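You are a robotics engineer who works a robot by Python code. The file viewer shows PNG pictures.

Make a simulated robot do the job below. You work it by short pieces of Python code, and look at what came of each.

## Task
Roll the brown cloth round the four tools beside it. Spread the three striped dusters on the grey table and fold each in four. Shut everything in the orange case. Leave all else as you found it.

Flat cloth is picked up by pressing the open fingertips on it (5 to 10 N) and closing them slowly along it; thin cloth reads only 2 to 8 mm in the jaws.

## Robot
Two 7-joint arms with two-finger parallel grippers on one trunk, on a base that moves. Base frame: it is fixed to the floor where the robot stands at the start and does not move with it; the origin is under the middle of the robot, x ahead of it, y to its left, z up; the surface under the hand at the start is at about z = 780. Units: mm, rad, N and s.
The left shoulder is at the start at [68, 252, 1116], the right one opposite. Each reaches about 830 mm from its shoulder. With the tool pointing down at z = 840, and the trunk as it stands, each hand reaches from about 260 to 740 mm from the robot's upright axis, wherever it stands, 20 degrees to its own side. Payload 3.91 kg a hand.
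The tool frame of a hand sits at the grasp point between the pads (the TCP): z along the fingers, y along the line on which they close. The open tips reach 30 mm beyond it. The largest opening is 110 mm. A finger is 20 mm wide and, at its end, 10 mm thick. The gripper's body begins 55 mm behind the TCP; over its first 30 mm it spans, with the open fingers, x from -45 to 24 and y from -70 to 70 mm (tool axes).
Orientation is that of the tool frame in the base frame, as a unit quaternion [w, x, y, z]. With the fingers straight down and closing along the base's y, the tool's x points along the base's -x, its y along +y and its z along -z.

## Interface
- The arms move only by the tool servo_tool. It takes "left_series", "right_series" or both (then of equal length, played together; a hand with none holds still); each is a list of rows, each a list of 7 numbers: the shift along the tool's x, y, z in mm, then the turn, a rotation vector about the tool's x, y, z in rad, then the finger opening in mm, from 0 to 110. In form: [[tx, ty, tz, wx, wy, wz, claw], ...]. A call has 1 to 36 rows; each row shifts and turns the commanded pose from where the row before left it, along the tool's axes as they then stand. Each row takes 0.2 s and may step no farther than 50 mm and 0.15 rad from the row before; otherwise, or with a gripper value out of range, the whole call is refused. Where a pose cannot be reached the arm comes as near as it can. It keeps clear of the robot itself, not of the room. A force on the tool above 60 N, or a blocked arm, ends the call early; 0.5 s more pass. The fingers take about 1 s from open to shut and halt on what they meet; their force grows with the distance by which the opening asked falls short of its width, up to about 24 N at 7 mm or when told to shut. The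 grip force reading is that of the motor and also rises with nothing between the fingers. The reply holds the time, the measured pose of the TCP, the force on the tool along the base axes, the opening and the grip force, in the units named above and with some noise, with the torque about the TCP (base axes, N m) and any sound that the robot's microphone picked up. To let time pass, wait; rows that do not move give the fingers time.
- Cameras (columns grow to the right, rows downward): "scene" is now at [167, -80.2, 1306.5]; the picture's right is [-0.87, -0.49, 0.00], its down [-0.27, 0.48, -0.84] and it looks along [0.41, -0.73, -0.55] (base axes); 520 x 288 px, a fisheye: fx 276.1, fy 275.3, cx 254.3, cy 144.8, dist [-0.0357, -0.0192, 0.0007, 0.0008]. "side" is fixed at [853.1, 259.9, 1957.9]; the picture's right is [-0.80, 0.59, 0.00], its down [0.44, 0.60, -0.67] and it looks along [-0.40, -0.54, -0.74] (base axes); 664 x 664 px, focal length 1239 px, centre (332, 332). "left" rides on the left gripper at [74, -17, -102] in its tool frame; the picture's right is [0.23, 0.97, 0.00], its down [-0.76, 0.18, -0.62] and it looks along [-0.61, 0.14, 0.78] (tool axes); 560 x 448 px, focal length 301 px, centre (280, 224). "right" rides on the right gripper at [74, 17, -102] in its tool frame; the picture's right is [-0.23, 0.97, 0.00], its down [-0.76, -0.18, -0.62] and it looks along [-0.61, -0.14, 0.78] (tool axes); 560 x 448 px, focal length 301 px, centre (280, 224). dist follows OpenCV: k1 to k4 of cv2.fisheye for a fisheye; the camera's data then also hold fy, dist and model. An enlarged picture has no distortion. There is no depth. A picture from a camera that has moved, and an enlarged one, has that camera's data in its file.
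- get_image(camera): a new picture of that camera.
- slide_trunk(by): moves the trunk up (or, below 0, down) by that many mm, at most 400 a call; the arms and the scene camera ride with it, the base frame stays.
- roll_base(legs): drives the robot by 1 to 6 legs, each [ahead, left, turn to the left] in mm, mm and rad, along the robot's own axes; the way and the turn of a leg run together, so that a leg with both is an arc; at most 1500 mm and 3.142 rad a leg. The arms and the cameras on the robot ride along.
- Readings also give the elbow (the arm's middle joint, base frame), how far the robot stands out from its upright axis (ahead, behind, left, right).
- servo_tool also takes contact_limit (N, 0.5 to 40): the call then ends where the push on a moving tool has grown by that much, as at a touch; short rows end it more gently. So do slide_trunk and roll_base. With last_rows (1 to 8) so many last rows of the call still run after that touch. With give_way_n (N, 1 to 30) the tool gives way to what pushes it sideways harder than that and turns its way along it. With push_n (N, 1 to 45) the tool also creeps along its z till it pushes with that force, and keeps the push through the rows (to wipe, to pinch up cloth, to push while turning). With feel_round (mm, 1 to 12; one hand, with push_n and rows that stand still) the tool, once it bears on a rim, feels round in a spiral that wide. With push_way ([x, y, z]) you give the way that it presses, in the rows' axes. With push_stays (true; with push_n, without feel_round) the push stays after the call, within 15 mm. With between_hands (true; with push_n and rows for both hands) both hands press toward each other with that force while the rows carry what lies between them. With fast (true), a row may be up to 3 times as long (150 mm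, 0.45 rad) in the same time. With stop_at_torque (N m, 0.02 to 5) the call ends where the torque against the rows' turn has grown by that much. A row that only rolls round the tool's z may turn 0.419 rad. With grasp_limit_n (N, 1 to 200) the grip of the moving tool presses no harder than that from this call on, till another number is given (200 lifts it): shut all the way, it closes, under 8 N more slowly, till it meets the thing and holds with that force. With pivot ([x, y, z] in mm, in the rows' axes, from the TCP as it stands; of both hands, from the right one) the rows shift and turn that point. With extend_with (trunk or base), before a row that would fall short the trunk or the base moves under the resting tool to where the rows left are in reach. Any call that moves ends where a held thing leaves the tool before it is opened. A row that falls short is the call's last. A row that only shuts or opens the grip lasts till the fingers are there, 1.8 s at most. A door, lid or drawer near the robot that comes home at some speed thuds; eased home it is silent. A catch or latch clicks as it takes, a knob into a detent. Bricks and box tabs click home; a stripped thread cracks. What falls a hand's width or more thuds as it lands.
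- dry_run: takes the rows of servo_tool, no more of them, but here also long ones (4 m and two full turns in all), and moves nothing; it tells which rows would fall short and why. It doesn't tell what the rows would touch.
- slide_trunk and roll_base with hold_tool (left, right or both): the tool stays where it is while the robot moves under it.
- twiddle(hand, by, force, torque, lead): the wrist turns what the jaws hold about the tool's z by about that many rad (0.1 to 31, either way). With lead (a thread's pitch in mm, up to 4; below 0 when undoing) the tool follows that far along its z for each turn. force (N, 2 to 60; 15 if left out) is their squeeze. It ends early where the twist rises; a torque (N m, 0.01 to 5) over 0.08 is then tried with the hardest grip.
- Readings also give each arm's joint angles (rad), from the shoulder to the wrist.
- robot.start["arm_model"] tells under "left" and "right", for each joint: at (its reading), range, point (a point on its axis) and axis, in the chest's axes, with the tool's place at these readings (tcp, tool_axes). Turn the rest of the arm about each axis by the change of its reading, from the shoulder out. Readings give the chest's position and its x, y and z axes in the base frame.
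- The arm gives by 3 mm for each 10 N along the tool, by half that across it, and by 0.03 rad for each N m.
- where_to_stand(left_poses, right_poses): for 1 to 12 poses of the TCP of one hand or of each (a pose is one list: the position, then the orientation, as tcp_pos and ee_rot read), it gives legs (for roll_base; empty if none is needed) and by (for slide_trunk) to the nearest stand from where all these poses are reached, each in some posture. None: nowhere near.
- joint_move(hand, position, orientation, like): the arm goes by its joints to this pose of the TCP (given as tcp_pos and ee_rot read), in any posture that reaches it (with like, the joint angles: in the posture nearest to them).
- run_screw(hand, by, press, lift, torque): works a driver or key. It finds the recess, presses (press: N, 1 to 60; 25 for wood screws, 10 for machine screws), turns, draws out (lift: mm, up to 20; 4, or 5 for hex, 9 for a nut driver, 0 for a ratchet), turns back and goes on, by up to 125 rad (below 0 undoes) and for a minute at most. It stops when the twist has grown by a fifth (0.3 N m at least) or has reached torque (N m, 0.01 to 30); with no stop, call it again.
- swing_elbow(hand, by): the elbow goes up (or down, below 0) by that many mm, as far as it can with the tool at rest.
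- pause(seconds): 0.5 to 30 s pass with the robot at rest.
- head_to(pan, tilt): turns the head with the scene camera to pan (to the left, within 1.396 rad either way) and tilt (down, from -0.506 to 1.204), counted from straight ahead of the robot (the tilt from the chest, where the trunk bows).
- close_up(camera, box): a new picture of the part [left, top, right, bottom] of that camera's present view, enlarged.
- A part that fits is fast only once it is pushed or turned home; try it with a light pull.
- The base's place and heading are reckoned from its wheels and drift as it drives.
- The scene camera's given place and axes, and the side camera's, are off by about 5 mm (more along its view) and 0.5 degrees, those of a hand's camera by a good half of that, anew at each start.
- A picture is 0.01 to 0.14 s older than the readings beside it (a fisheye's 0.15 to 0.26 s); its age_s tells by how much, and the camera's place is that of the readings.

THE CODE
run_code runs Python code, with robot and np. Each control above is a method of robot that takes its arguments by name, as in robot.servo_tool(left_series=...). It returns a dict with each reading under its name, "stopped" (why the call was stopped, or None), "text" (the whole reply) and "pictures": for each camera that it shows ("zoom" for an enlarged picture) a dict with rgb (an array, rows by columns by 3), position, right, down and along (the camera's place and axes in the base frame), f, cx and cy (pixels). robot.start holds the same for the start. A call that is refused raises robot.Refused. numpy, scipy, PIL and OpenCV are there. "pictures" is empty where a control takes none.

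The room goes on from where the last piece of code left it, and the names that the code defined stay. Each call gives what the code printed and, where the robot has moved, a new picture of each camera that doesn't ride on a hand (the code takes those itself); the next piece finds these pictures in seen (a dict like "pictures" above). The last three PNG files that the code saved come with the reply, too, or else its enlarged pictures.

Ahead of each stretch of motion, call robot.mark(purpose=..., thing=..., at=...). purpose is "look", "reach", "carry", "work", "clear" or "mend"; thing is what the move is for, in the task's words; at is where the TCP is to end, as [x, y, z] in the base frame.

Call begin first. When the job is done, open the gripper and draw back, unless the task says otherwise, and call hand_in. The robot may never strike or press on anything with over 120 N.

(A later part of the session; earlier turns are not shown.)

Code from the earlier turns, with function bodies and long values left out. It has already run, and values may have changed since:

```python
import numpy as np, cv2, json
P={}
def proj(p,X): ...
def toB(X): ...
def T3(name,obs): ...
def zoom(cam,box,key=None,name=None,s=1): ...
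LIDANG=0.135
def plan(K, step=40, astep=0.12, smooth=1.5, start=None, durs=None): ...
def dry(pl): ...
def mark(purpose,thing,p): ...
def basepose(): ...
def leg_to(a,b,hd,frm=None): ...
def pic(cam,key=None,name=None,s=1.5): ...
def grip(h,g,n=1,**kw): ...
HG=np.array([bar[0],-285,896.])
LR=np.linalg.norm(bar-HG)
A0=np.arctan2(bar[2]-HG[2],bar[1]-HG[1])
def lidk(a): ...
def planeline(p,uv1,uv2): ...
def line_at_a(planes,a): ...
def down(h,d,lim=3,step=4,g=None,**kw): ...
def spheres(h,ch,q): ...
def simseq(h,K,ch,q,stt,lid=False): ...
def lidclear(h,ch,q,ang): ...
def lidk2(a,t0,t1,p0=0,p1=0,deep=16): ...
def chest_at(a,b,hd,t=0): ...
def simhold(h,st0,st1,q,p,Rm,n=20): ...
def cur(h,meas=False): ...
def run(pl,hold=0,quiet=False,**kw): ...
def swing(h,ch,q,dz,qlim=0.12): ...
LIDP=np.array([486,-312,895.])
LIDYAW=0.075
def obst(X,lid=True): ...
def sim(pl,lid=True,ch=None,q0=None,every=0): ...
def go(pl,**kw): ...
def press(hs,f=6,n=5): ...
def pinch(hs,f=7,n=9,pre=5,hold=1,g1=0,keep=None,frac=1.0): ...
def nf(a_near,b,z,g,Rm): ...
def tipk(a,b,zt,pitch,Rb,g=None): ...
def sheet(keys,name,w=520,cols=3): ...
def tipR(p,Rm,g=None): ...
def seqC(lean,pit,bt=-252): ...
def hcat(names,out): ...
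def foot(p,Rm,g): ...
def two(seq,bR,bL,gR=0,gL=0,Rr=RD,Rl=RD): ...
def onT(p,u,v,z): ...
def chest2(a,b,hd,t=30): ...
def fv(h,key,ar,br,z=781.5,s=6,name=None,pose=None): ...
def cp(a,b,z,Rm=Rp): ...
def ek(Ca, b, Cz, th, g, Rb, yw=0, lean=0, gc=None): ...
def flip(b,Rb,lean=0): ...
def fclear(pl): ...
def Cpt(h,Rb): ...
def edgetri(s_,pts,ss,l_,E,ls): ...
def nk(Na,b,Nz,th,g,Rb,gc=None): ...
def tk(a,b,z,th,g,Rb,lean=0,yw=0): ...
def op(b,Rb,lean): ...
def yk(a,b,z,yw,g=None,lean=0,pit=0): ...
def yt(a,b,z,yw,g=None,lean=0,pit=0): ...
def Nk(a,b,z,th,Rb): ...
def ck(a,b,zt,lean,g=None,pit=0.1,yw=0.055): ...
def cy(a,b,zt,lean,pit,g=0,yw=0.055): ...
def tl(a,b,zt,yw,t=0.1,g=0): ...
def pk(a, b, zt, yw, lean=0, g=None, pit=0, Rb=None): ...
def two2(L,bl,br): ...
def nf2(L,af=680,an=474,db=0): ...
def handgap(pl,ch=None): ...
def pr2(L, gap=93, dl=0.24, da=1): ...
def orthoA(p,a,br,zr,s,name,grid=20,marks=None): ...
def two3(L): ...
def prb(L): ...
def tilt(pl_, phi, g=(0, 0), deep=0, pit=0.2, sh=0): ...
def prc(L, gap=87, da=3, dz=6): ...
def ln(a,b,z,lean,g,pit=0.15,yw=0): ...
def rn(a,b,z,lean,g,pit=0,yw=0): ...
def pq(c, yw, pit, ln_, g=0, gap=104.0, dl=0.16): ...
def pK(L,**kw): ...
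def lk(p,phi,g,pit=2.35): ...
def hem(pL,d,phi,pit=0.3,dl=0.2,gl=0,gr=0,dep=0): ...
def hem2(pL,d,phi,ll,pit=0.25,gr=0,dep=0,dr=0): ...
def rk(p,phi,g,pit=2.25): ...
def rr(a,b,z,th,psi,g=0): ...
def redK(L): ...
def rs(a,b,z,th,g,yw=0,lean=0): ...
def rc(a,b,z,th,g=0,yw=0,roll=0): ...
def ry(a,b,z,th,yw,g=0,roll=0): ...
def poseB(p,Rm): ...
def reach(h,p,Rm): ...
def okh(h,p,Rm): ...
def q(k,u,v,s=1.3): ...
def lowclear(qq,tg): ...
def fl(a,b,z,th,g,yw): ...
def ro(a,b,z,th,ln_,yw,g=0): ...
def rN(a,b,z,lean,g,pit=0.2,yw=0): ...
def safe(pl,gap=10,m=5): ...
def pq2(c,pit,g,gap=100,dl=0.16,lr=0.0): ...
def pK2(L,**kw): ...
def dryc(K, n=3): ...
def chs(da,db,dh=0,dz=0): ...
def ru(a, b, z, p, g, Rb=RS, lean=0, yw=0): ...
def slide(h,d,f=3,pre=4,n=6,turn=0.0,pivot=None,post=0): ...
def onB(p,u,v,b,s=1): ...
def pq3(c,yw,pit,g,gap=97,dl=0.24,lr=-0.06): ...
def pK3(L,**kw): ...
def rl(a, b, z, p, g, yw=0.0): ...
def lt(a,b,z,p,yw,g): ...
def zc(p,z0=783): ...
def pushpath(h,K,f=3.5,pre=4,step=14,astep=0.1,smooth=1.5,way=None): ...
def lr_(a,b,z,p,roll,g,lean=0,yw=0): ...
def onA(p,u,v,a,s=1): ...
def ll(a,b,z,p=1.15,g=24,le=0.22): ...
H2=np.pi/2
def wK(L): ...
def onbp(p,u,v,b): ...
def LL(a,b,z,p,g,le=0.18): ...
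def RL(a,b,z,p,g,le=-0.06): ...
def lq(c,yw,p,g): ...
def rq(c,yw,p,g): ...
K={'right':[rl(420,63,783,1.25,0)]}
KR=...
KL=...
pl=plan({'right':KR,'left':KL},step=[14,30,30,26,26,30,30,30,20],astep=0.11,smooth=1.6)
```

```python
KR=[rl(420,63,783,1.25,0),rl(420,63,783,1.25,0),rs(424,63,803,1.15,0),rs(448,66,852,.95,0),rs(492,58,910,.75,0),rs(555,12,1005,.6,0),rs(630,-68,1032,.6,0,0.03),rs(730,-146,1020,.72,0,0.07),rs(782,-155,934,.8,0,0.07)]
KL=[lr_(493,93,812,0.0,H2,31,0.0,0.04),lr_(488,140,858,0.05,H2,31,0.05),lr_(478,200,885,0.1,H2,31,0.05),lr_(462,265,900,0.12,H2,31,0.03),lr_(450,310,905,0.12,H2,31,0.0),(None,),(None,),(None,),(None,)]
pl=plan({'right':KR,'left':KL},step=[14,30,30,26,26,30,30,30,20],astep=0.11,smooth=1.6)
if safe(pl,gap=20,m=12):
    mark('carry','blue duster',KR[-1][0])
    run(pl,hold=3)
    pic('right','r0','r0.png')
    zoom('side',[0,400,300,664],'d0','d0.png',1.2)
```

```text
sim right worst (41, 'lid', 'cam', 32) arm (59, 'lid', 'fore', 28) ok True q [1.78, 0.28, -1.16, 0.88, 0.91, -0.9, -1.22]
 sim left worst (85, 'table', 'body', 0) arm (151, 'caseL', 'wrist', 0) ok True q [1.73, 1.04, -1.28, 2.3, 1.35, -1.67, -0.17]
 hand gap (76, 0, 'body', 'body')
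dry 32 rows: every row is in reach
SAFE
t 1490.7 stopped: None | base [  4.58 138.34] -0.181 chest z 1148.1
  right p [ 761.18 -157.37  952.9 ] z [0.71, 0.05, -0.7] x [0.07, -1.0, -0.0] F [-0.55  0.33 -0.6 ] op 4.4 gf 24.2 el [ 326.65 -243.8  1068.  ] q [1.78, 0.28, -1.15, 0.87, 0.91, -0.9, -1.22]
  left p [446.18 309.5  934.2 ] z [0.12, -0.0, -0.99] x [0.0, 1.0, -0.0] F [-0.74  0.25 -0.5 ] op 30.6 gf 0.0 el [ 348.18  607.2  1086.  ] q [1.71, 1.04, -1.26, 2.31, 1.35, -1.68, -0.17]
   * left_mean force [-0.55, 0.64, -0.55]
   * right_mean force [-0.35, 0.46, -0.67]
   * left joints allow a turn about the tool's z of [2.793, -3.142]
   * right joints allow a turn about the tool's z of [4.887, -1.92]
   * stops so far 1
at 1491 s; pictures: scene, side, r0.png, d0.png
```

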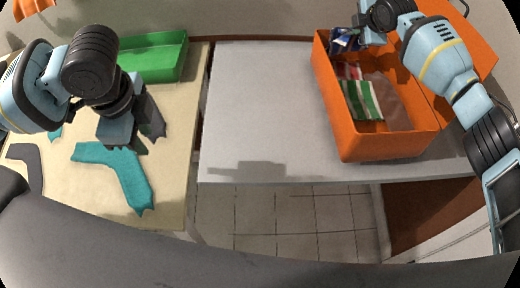

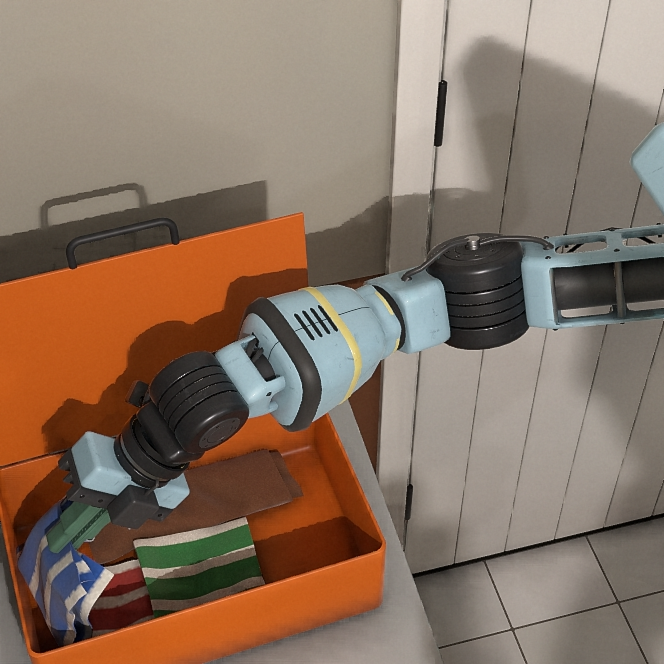

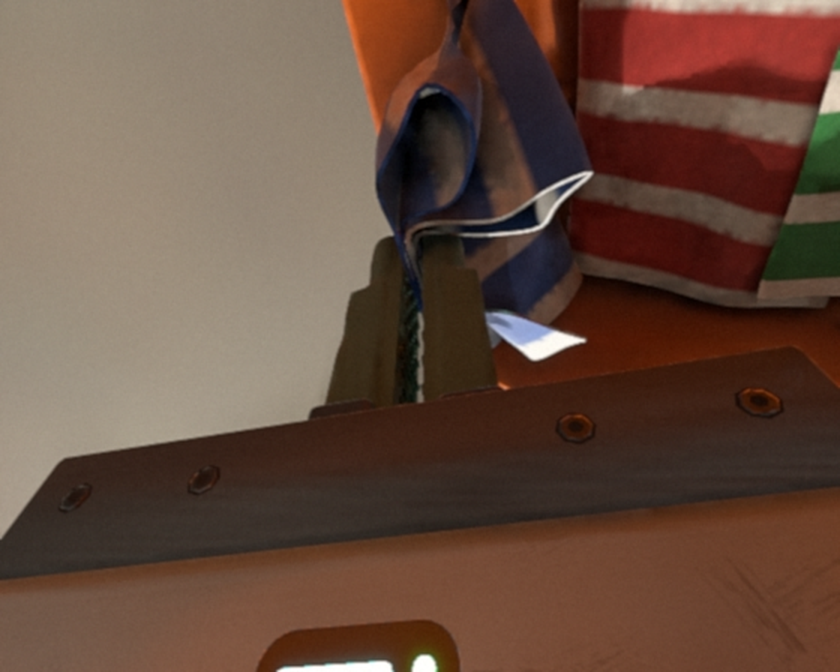

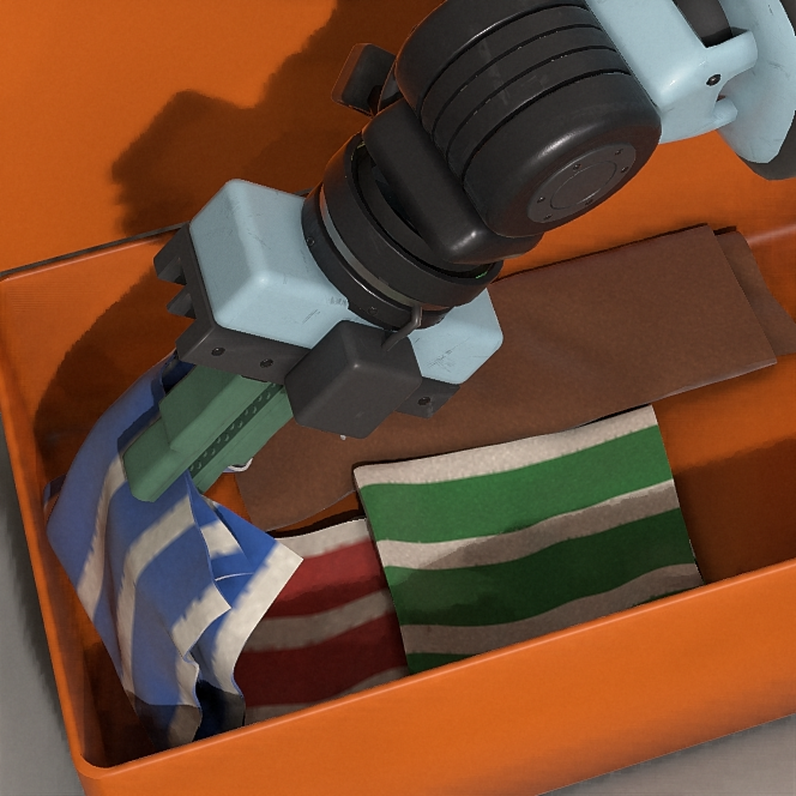

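```python
KR=[rs(776,-156,902,.86,0,0.07),rs(756,-157,877,.9,0,0.07),rs(734,-158,855,.88,0,0.07)]
pl=plan({'right':KR},step=[14,12,10],astep=0.11,smooth=1.4)
if safe(pl,m=12):
    mark('carry','blue duster',KR[-1][0])
    run(pl,hold=2)
    pic('right','r0','r0.png')
    zoom('side',[0,400,300,664],'d0','d0.png',1.2)
    zoom('scene',[315,30,405,130],'s1','s1.png',1.5)
```

```text
sim right worst (30, 'lid', 'cam', 9) arm (33, 'caseN', 'fore', 10) ok True q [1.57, 0.45, -1.19, 1.2, 0.66, -0.79, -0.96]
dry 10 rows: every row is in reach
SAFE
t 1493.6 stopped: None | base [  4.58 138.34] -0.181 chest z 1149.0
  right p [ 710.78 -160.15  873.8 ] z [0.77, 0.06, -0.64] x [0.07, -1.0, -0.01] F [-0.49  0.45 -0.5 ] op 4.4 gf 23.7 el [ 280.73 -291.3  1011.1 ] q [1.57, 0.45, -1.2, 1.2, 0.67, -0.78, -0.95]
   * left_mean force [-0.5, 0.51, -0.14]
   * right_mean force [-0.3, 0.49, -0.54]
   * right joints allow a turn about the tool's z of [4.712, -3.316]
   * stops so far 1
at 1494 s; pictures: scene, side, r0.png, d0.png, s1.png
```

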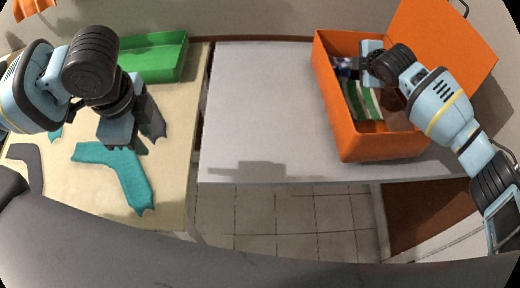

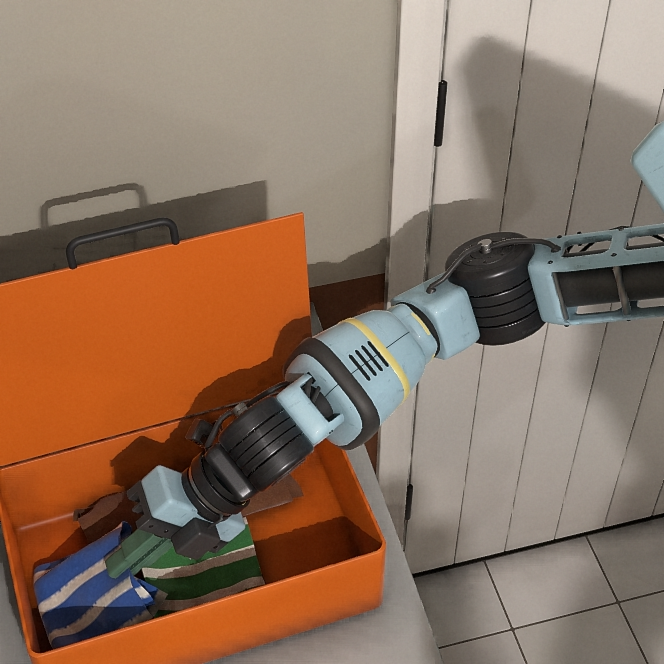

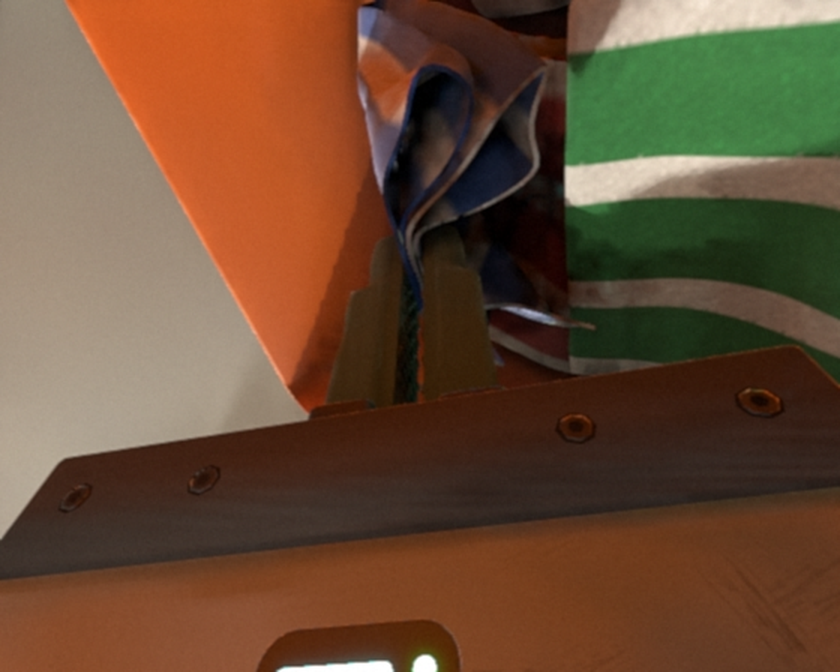

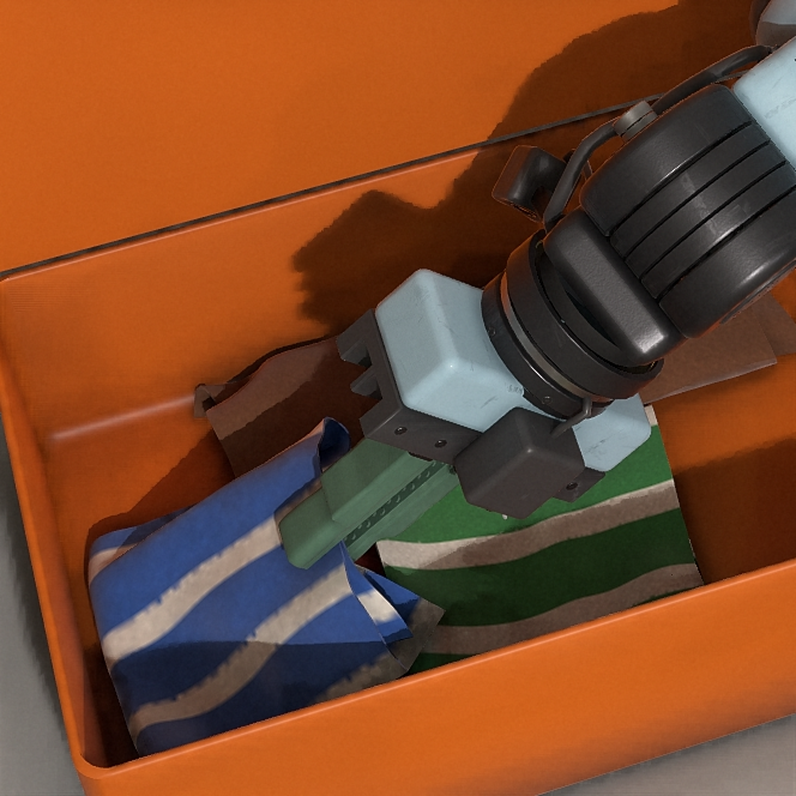

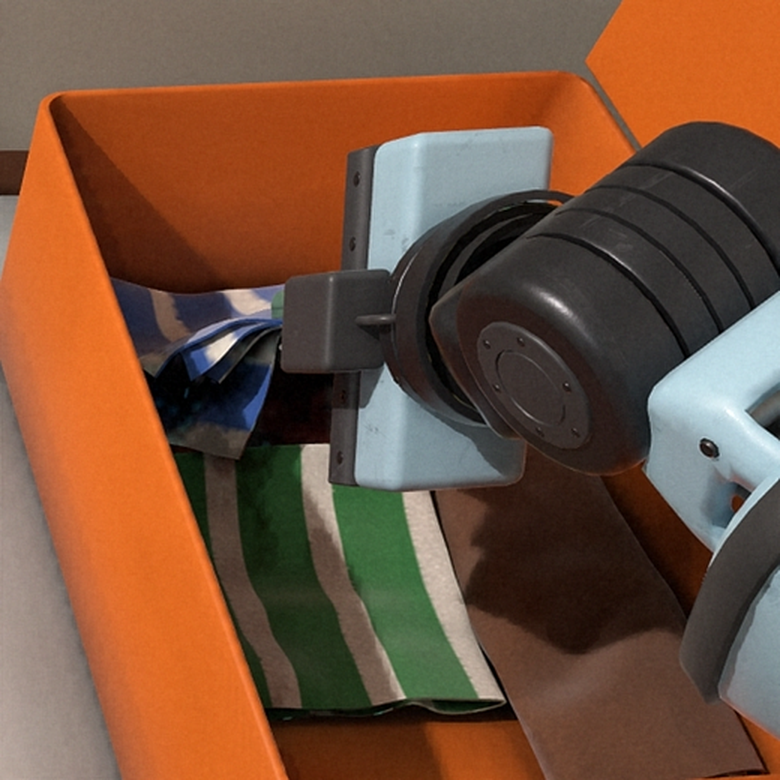

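```python
T3('Lcorner',[q('r0',594,327,1.5),q('d0',446,611,1.2),q('s1',240,458,1.5)])
T3('Rtop',[q('r0',440,68,1.5),q('d0',330,420,1.2)])
T3('green fold L',[q('r0',568,280,1.5),q('s1',232,448,1.5)])
T3('far R',[q('r0',362,5,1.5),q('d0',97,537,1.2)])
for z in (800,810,820): print(z,onT(P['r0'],545/1.5,68/1.5,z),onT(P['r0'],538/1.5,170/1.5,z+10))
zoom('right',[220,0,420,260],'r1','r1.png',1.5)
zoom('side',[70,510,190,630],'d1','d1.png',1.2)
```

```text
Lcorner [ 688.57 -135.75  820.6 ] [2.  2.9 3.4]
Rtop [ 719.86 -216.71  845.1 ] [0.2 0.2]
green fold L [ 703.68 -141.45  811.8 ] [1.6 1.6]
far R [ 821.44 -222.52  794.7 ] [1.1 1.1]
800 [ 724.53 -204.03  800.  ] [ 719.64 -177.3   810.  ]
810 [ 716.64 -207.01  810.  ] [ 711.49 -182.88  820.  ]
820 [ 708.75 -210.    820.  ] [ 703.34 -188.46  830.  ]
at 1494 s; pictures: r1.png, d1.png
```

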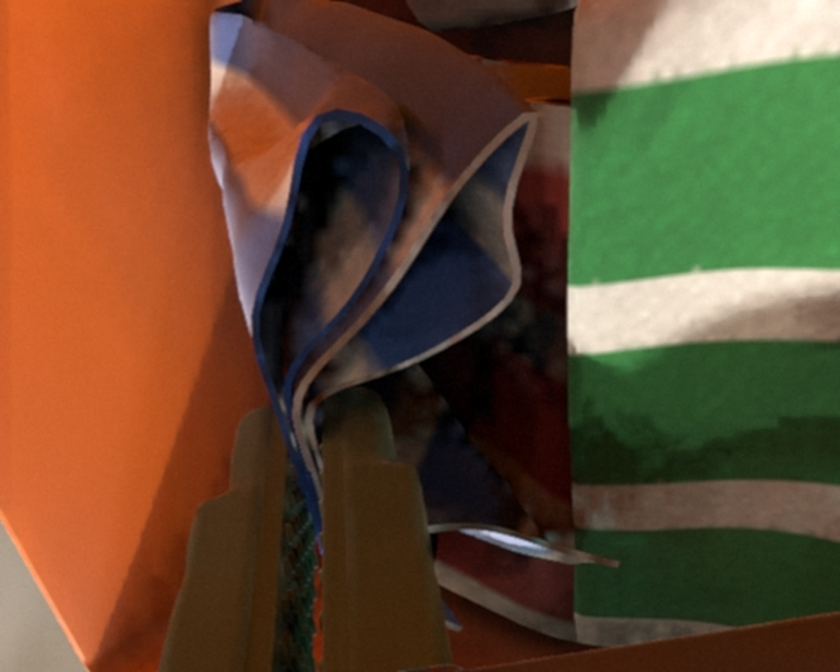

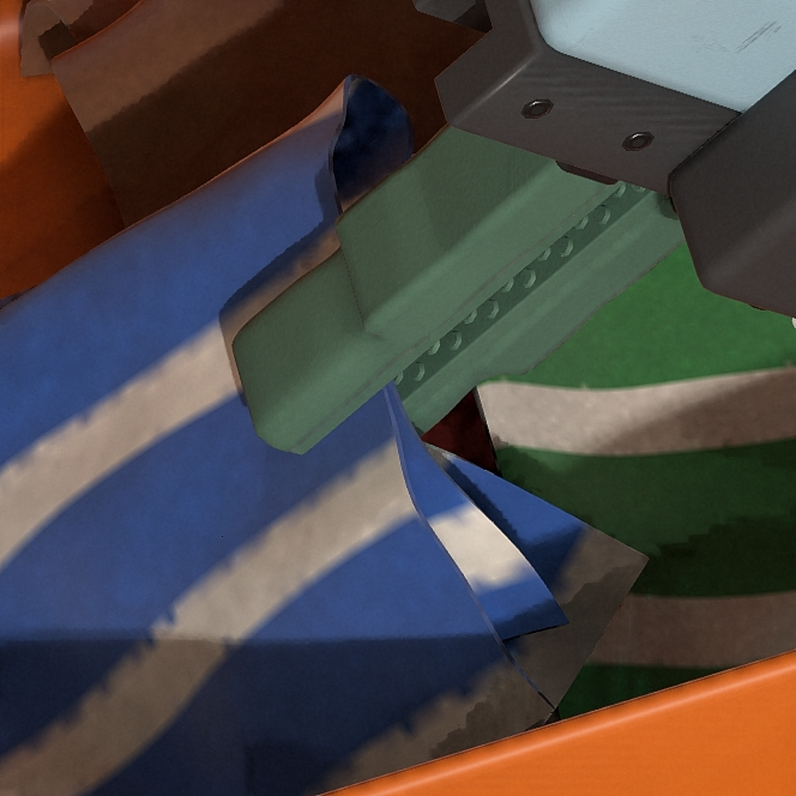

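```python
KR=[rs(732,-158,842,.85,0,0.08,0.12),rs(727,-169,838,.82,0,0.1,0.16),rs(722,-181,835,.78,0,0.12,0.18)]
pl=plan({'right':KR},step=[6,6,6],astep=0.06,smooth=1.0)
if safe(pl,m=12):
    mark('carry','blue duster',KR[-1][0])
    run(pl,hold=2)
    zoom('right',[200,0,440,290],'r1','r1.png',1.5)
    zoom('side',[20,470,210,660],'d1','d1.png',1.2)
    zoom('scene',[325,45,385,115],'s1','s1.png',1.5)
```

```text
sim right worst (27, 'caseN', 'fore', 3) arm (27, 'caseN', 'fore', 3) ok True q [1.58, 0.43, -1.24, 1.19, 0.58, -0.93, -0.9]
dry 8 rows: every row is in reach
SAFE
t 1495.8 stopped: None | base [  4.58 138.34] -0.181 chest z 1149.0
  right p [ 700.95 -177.9   855.7 ] z [0.71, -0.1, -0.7] x [-0.0, -0.99, 0.13] F [-0.49  0.45 -0.5 ] op 4.4 gf 23.8 el [ 284.95 -285.52 1011.8 ] q [1.58, 0.43, -1.24, 1.18, 0.58, -0.93, -0.91]
   * left_mean force [-0.48, 0.57, -0.07]
   * right_mean force [-0.2, 0.57, -0.69]
   * right joints allow a turn about the tool's z of [4.887, -2.793]
   * stops so far 1
at 1496 s; pictures: scene, side, r1.png, d1.png, s1.png
```

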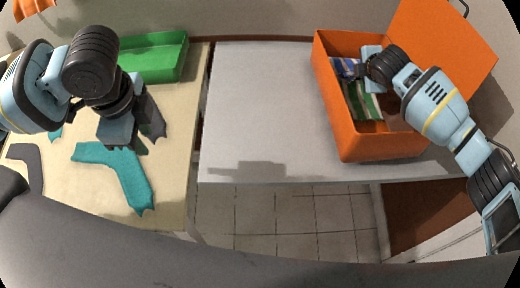

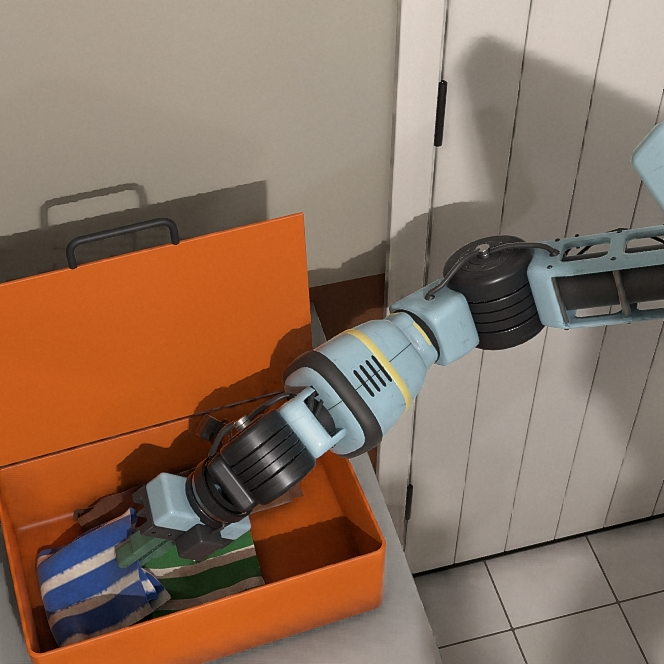

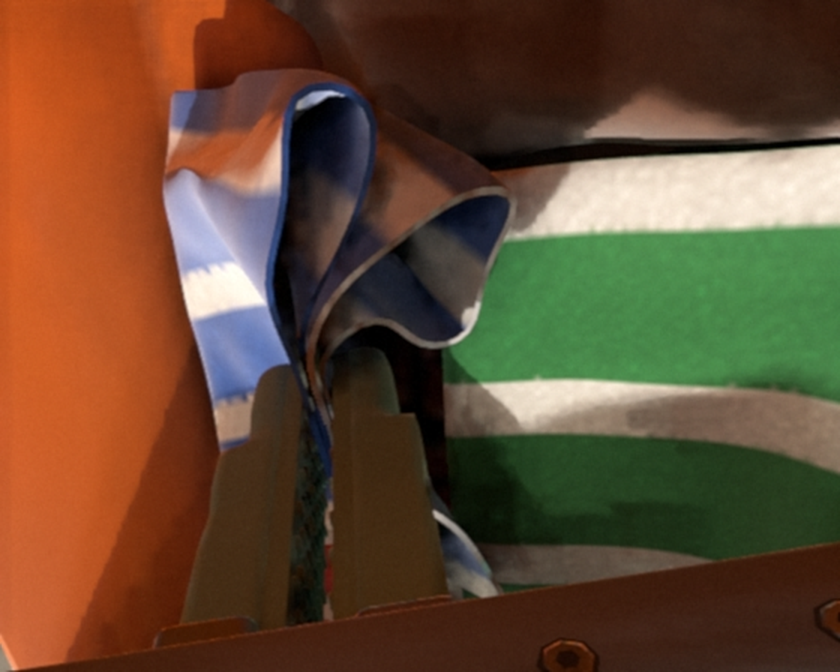

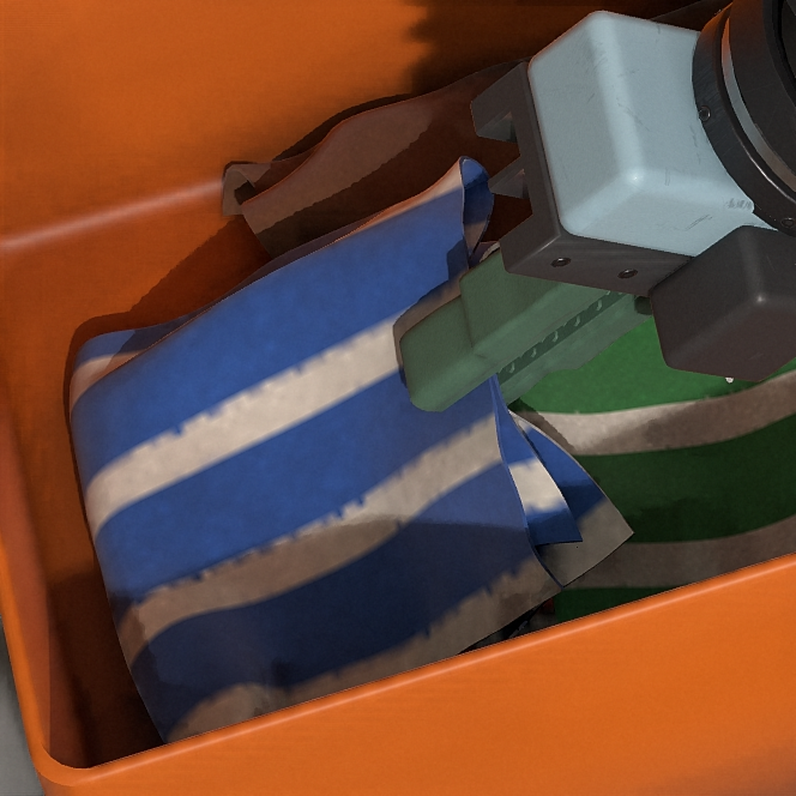

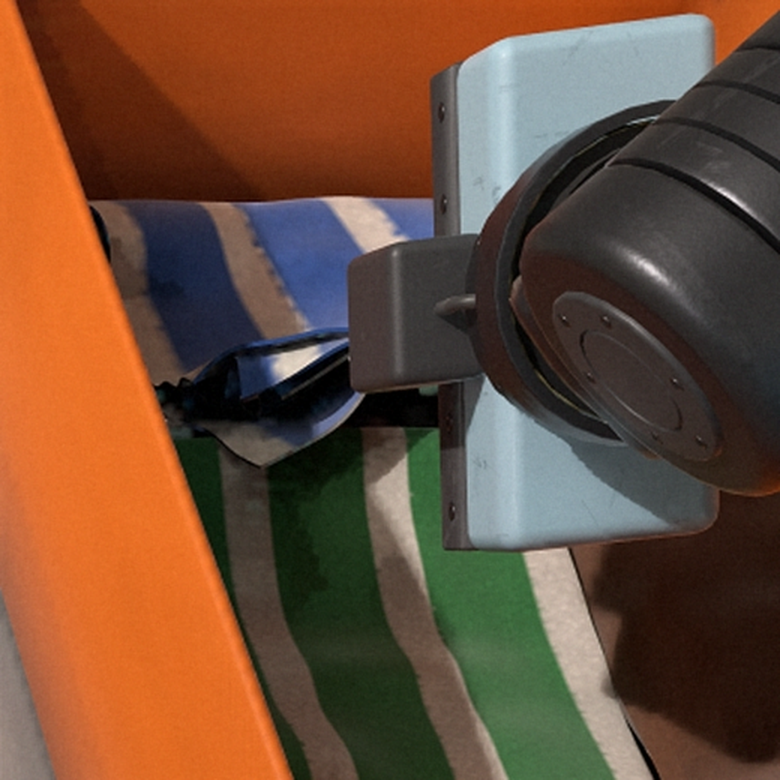

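```python
K1={'right':[rs(715,-186,828,.74,0,0.14,0.16),rs(711,-188,825,.72,0,0.15,0.15)]}
pl=plan(K1,step=[6,4],astep=0.06,smooth=1.0)
K2={'right':[rs(711,-188,828,.7,16,0.15,0.15),rs(711,-188,828,.7,16,0.15,0.15),rs(696,-190,828,.63,17,0.15,0.15),rs(679,-191,833,.56,17,0.14,0.14),rs(668,-184,862,.52,20,0.1,0.1),rs(662,-172,915,.5,24,0.07,0.05)]}
st={'right':(pl['right'][-1][0],pl['right'][-1][1],16)}
pl2=plan(K2,step=[5,5,8,10,16,22],astep=0.08,smooth=1.2,start=st,durs=[1.5,1.5,0,0,0,0])
pl3={'right':pl['right']+pl2['right'][1:]}
if safe(pl3,m=12):
    mark('carry','blue duster',K1['right'][-1][0])
    run(pl,hold=1,quiet=True)
    mark('clear','blue duster',K2['right'][-1][0])
    pl2=plan(K2,step=[5,5,8,10,16,22],astep=0.08,smooth=1.2,start=st,durs=[1.5,1.5,0,0,0,0])
    run(pl2,hold=2)
    pic('right','r0','r0.png')
    zoom('side',[20,470,210,660],'d1','d1.png',1.2)
    zoom('scene',[325,45,395,115],'s1','s1.png',1.5)
```

```text
sim right worst (14, 'lid', 'cam', 5) arm (29, 'caseN', 'fore', 0) ok True q [1.74, 0.51, -1.18, 1.36, 0.97, -1.34, -1.03]
dry 18 rows: every row is in reach
SAFE
t 1500.2 stopped: None | base [  4.58 138.34] -0.181 chest z 1148.6
  right p [ 647.59 -171.21  942.2 ] z [0.48, -0.01, -0.88] x [0.04, -1.0, 0.04] F [-0.4   0.49 -0.4 ] op 23.0 gf 0.2 el [ 287.7  -312.19 1063.  ] q [1.74, 0.51, -1.18, 1.36, 0.98, -1.34, -1.03]
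   * left_mean force [-0.43, 0.65, -0.09]
   * right_mean force [-0.48, 0.45, -0.51]
   * right joints allow a turn about the tool's z of [4.887, -2.094]
   * stops so far 1
at 1500 s; pictures: scene, side, r0.png, d1.png, s1.png
```

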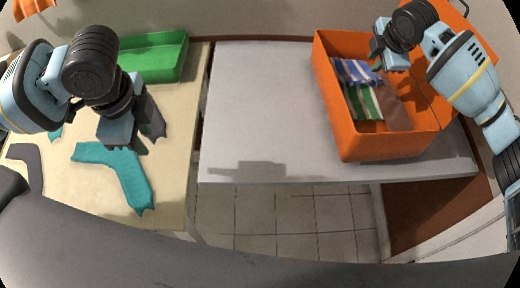

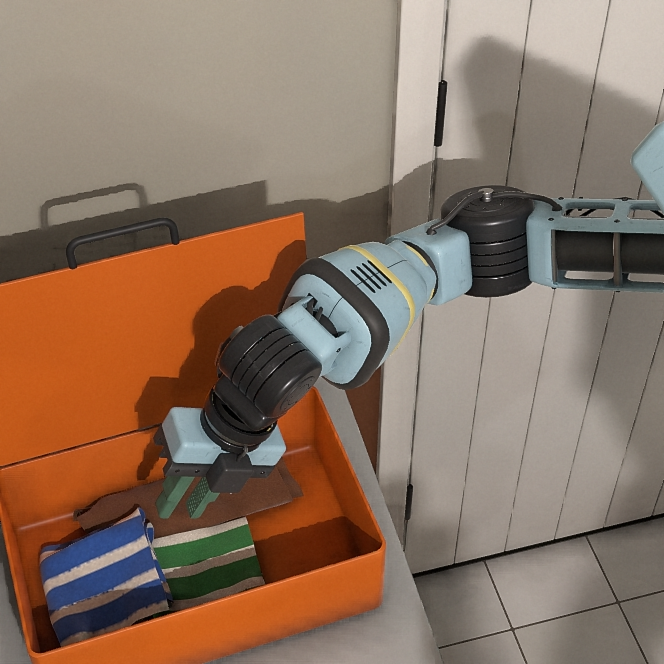

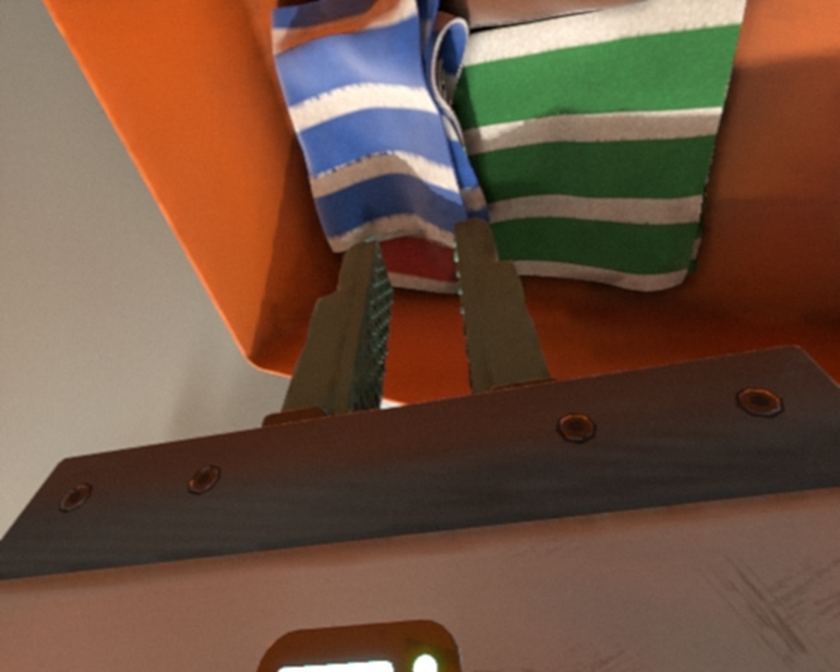

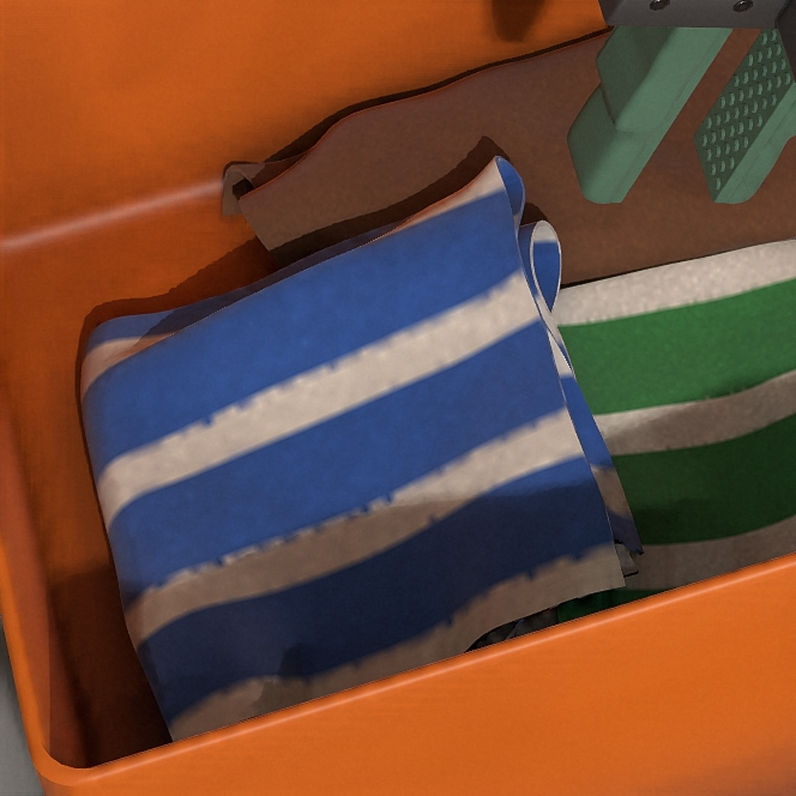

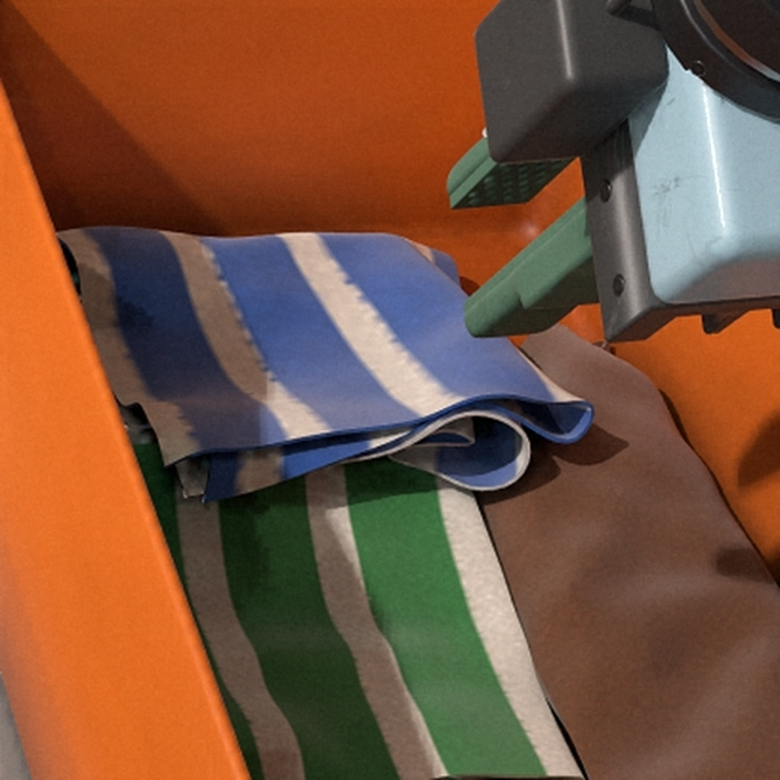

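```python
print(HG,LR,A0,LIDP,LIDYAW,LIDANG)
zoom('side',[30,180,330,330],'d0','d0.png',1.3)
pic('scene','s0','s0.png',2)
```

```text
[ 650.19 -285.    896.  ] 258.5653640669984 1.6970541978417808 [ 486. -312.  895.] 0.075 0.135
at 1500 s; pictures: d0.png, s0.png
```

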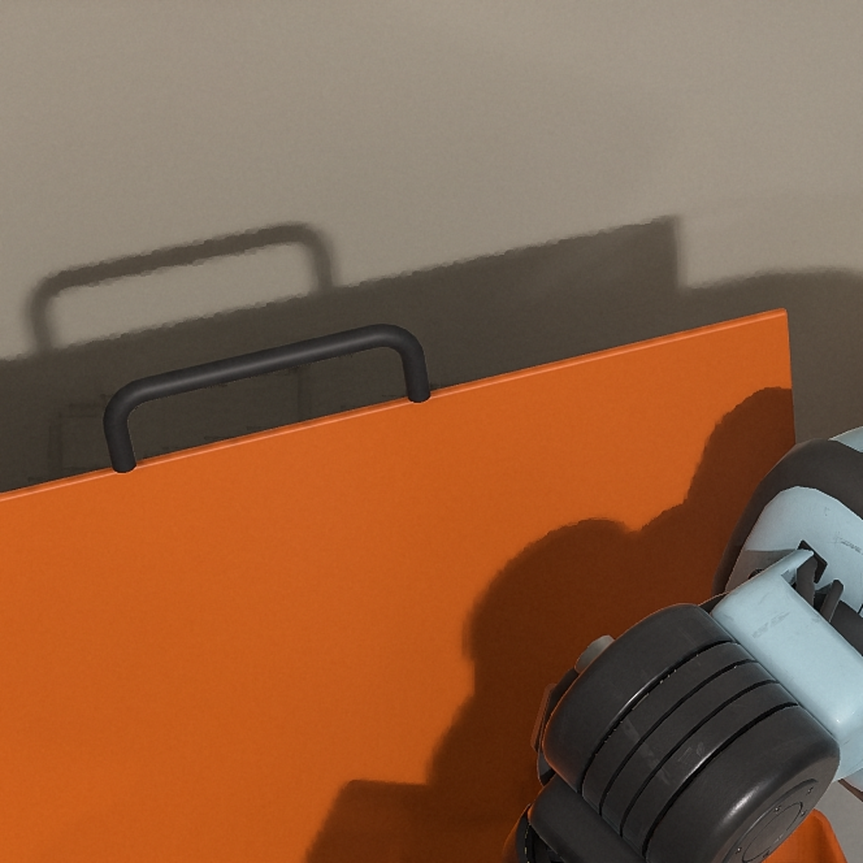

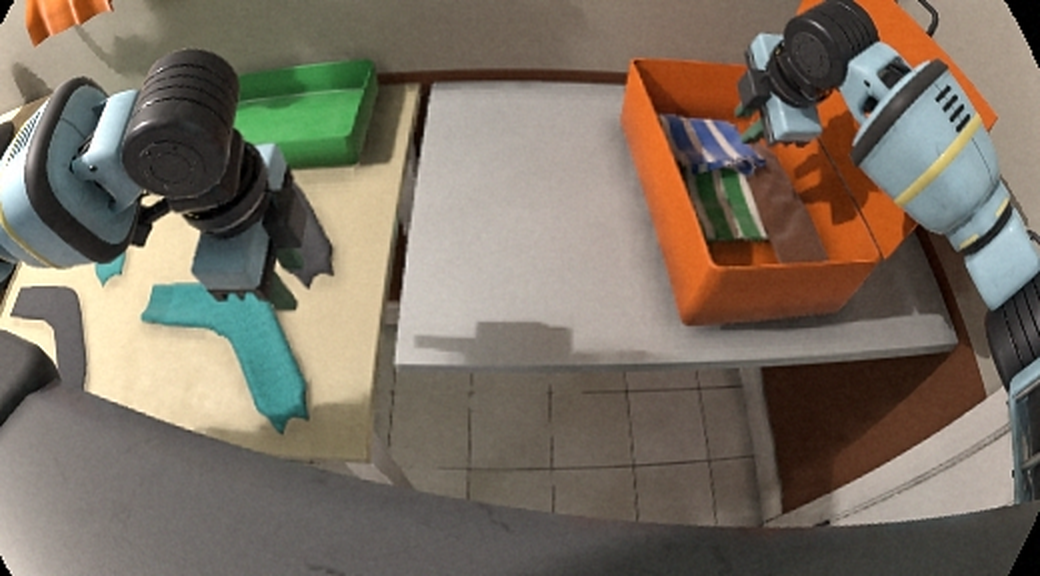

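```python
zoom('scene',[430,0,510,80],'s1','s1.png',1.5)
zoom('scene',[410,100,470,160],'s2','s2.png',1.5)
zoom('side',[250,330,400,480],'d2','d2.png',1.2)
```

```text
at 1500 s; pictures: s1.png, s2.png, d2.png
```

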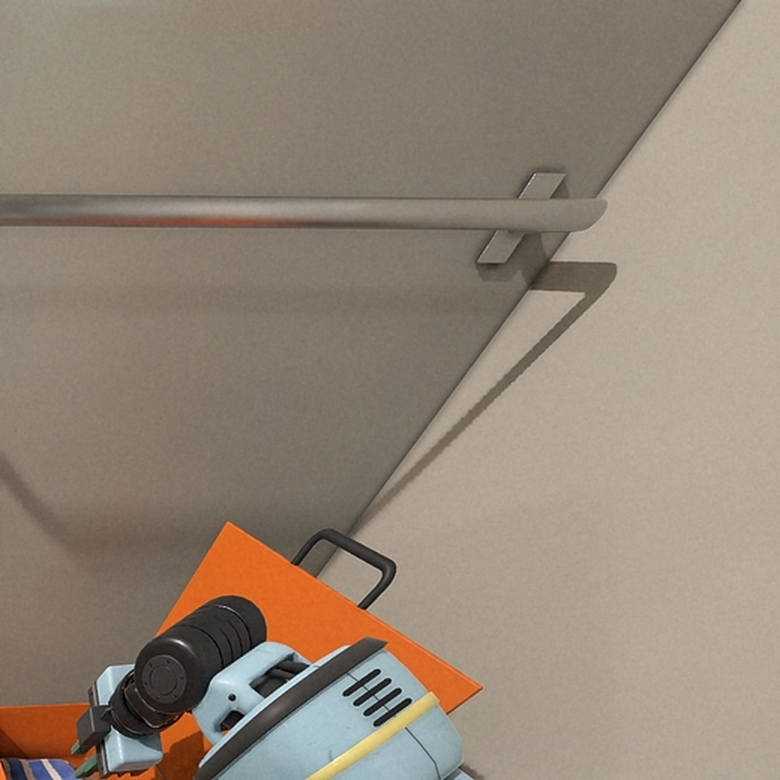

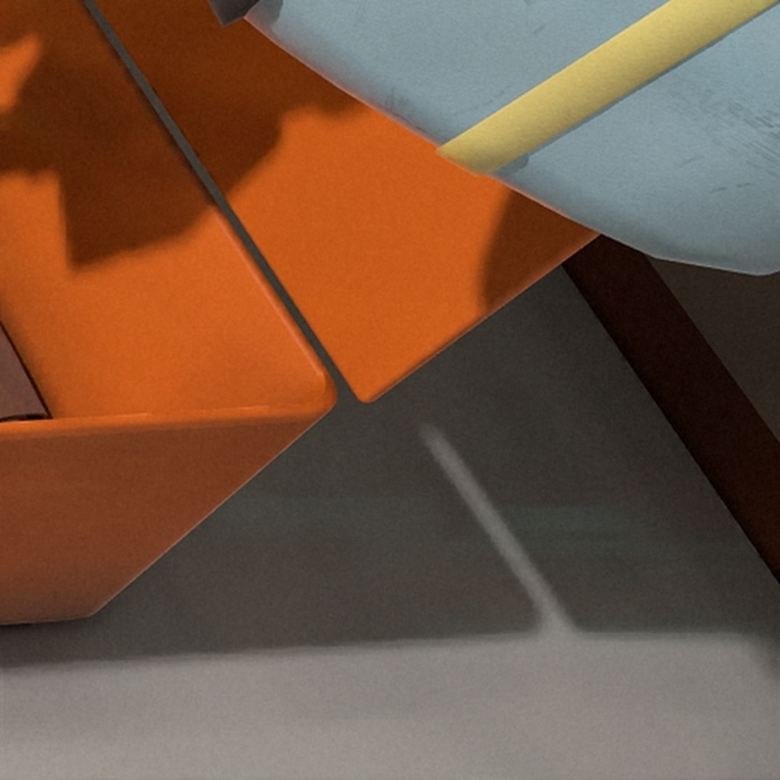

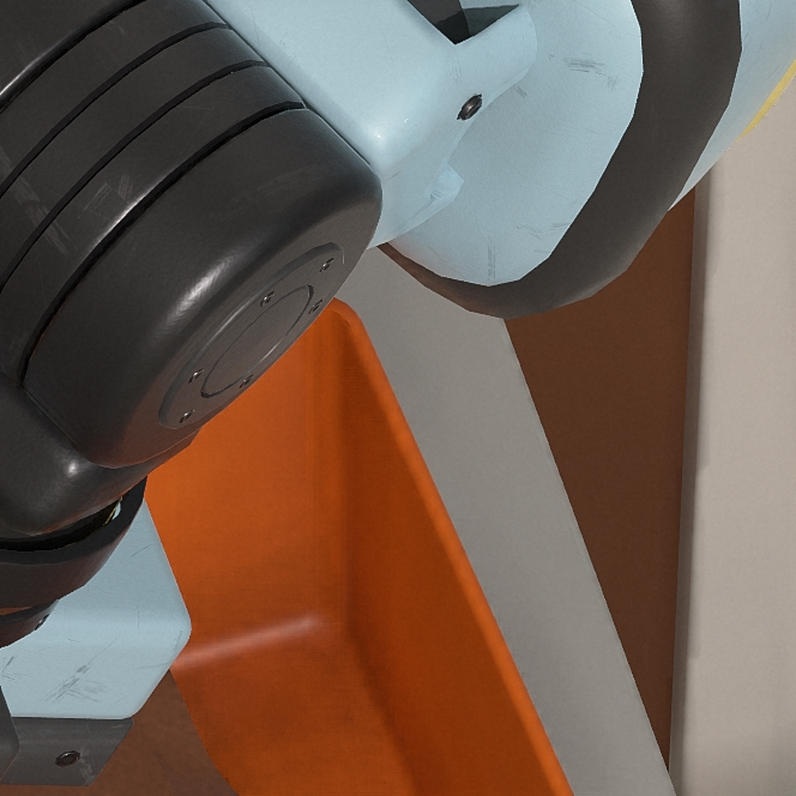

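```python
fN=T3('foot near',[q('d0',420,397,1.3),q('s1',363,606,1.5)])
fF=T3('foot far',[q('d0',123,466,1.3),q('s1',295,564,1.5)])
cN=T3('lid top near',[q('d0',787,311,1.3),q('s1',483,688,1.5)])
bN=T3('bend near',[q('d0',402,340,1.3),q('s1',388,568,1.5)])
bF=T3('bend far',[q('d0',120,402,1.3),q('s1',324,535,1.5)])
print('far top corner on z',onT(P['s1'],228/1.5,522/1.5,cN[2]))
# own fingertips
zoom('side',[140,460,240,560],'d3','d3.png',1.2); zoom('scene',[360,45,400,85],'s3','s3.png',1.5)
p,Rm,g=cur('right',True); tip=p+30*Rm[:,2]
for sy in (-1,1):
    for sx in (-1,1):
        X=tip+sy*g/2*Rm[:,1]+sx*10*Rm[:,0]
        print(sy,sx,X,np.round(np.array(proj(P['d3'],toB(X)))*1.2),np.round(np.array(proj(P['s3'],toB(X)))*1.5))
```

```text
foot near [ 614.98 -336.56 1118.9 ] [1.2 1.2]
foot far [ 716.47 -333.1  1116.6 ] [1.2 1.2]
lid top near [ 484.45 -344.1  1118.2 ] [0.5 0.5]
bend near [ 618.9  -334.76 1146.8 ] [0.5 0.5]
bend far [ 712.77 -338.57 1141.1 ] [1.9 1.9]
far top corner on z [ 838.3  -320.58 1118.2 ]
-1 -1 [ 671.63 -160.98  920.99] [256. 433.] [203. 323.]
-1 1 [ 672.53 -180.94  921.81] [219. 303.] [303. 316.]
1 -1 [ 651.49 -162.33  909.98] [420. 437.] [216. 436.]
1 1 [ 652.38 -182.3   910.79] [381. 308.] [316. 428.]
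at 1500 s; pictures: d3.png, s3.png
```

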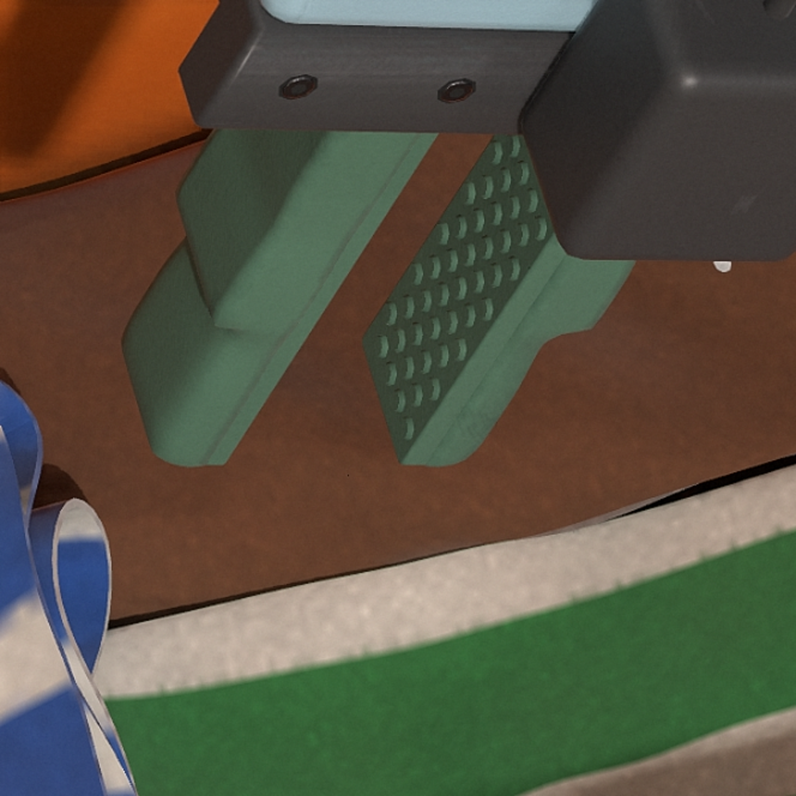

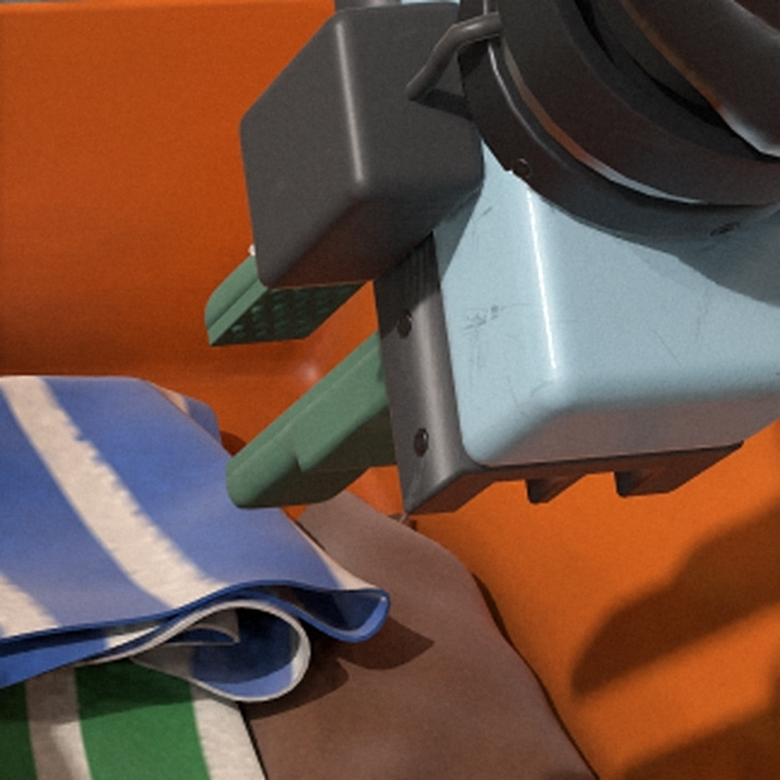

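```python
A=T3('far finger left corner',[q('d3',225,465,1.2),q('s3',210,345,1.5)])
Bq=T3('near finger left corner',[q('d3',400,464,1.2),q('s3',227,461,1.5)])
print(A-np.array([671.63,-160.98,920.99]),Bq-np.array([651.49,-162.33,909.98]))
```

```text
far finger left corner [ 675.85 -165.61  911.6 ] [1.5 1.5]
near finger left corner [ 654.18 -167.42  900.5 ] [1.6 1.6]
[ 4.22 -4.63 -9.39] [ 2.69 -5.09 -9.48]
at 1500 s; pictures: none, as the robot has not moved
```

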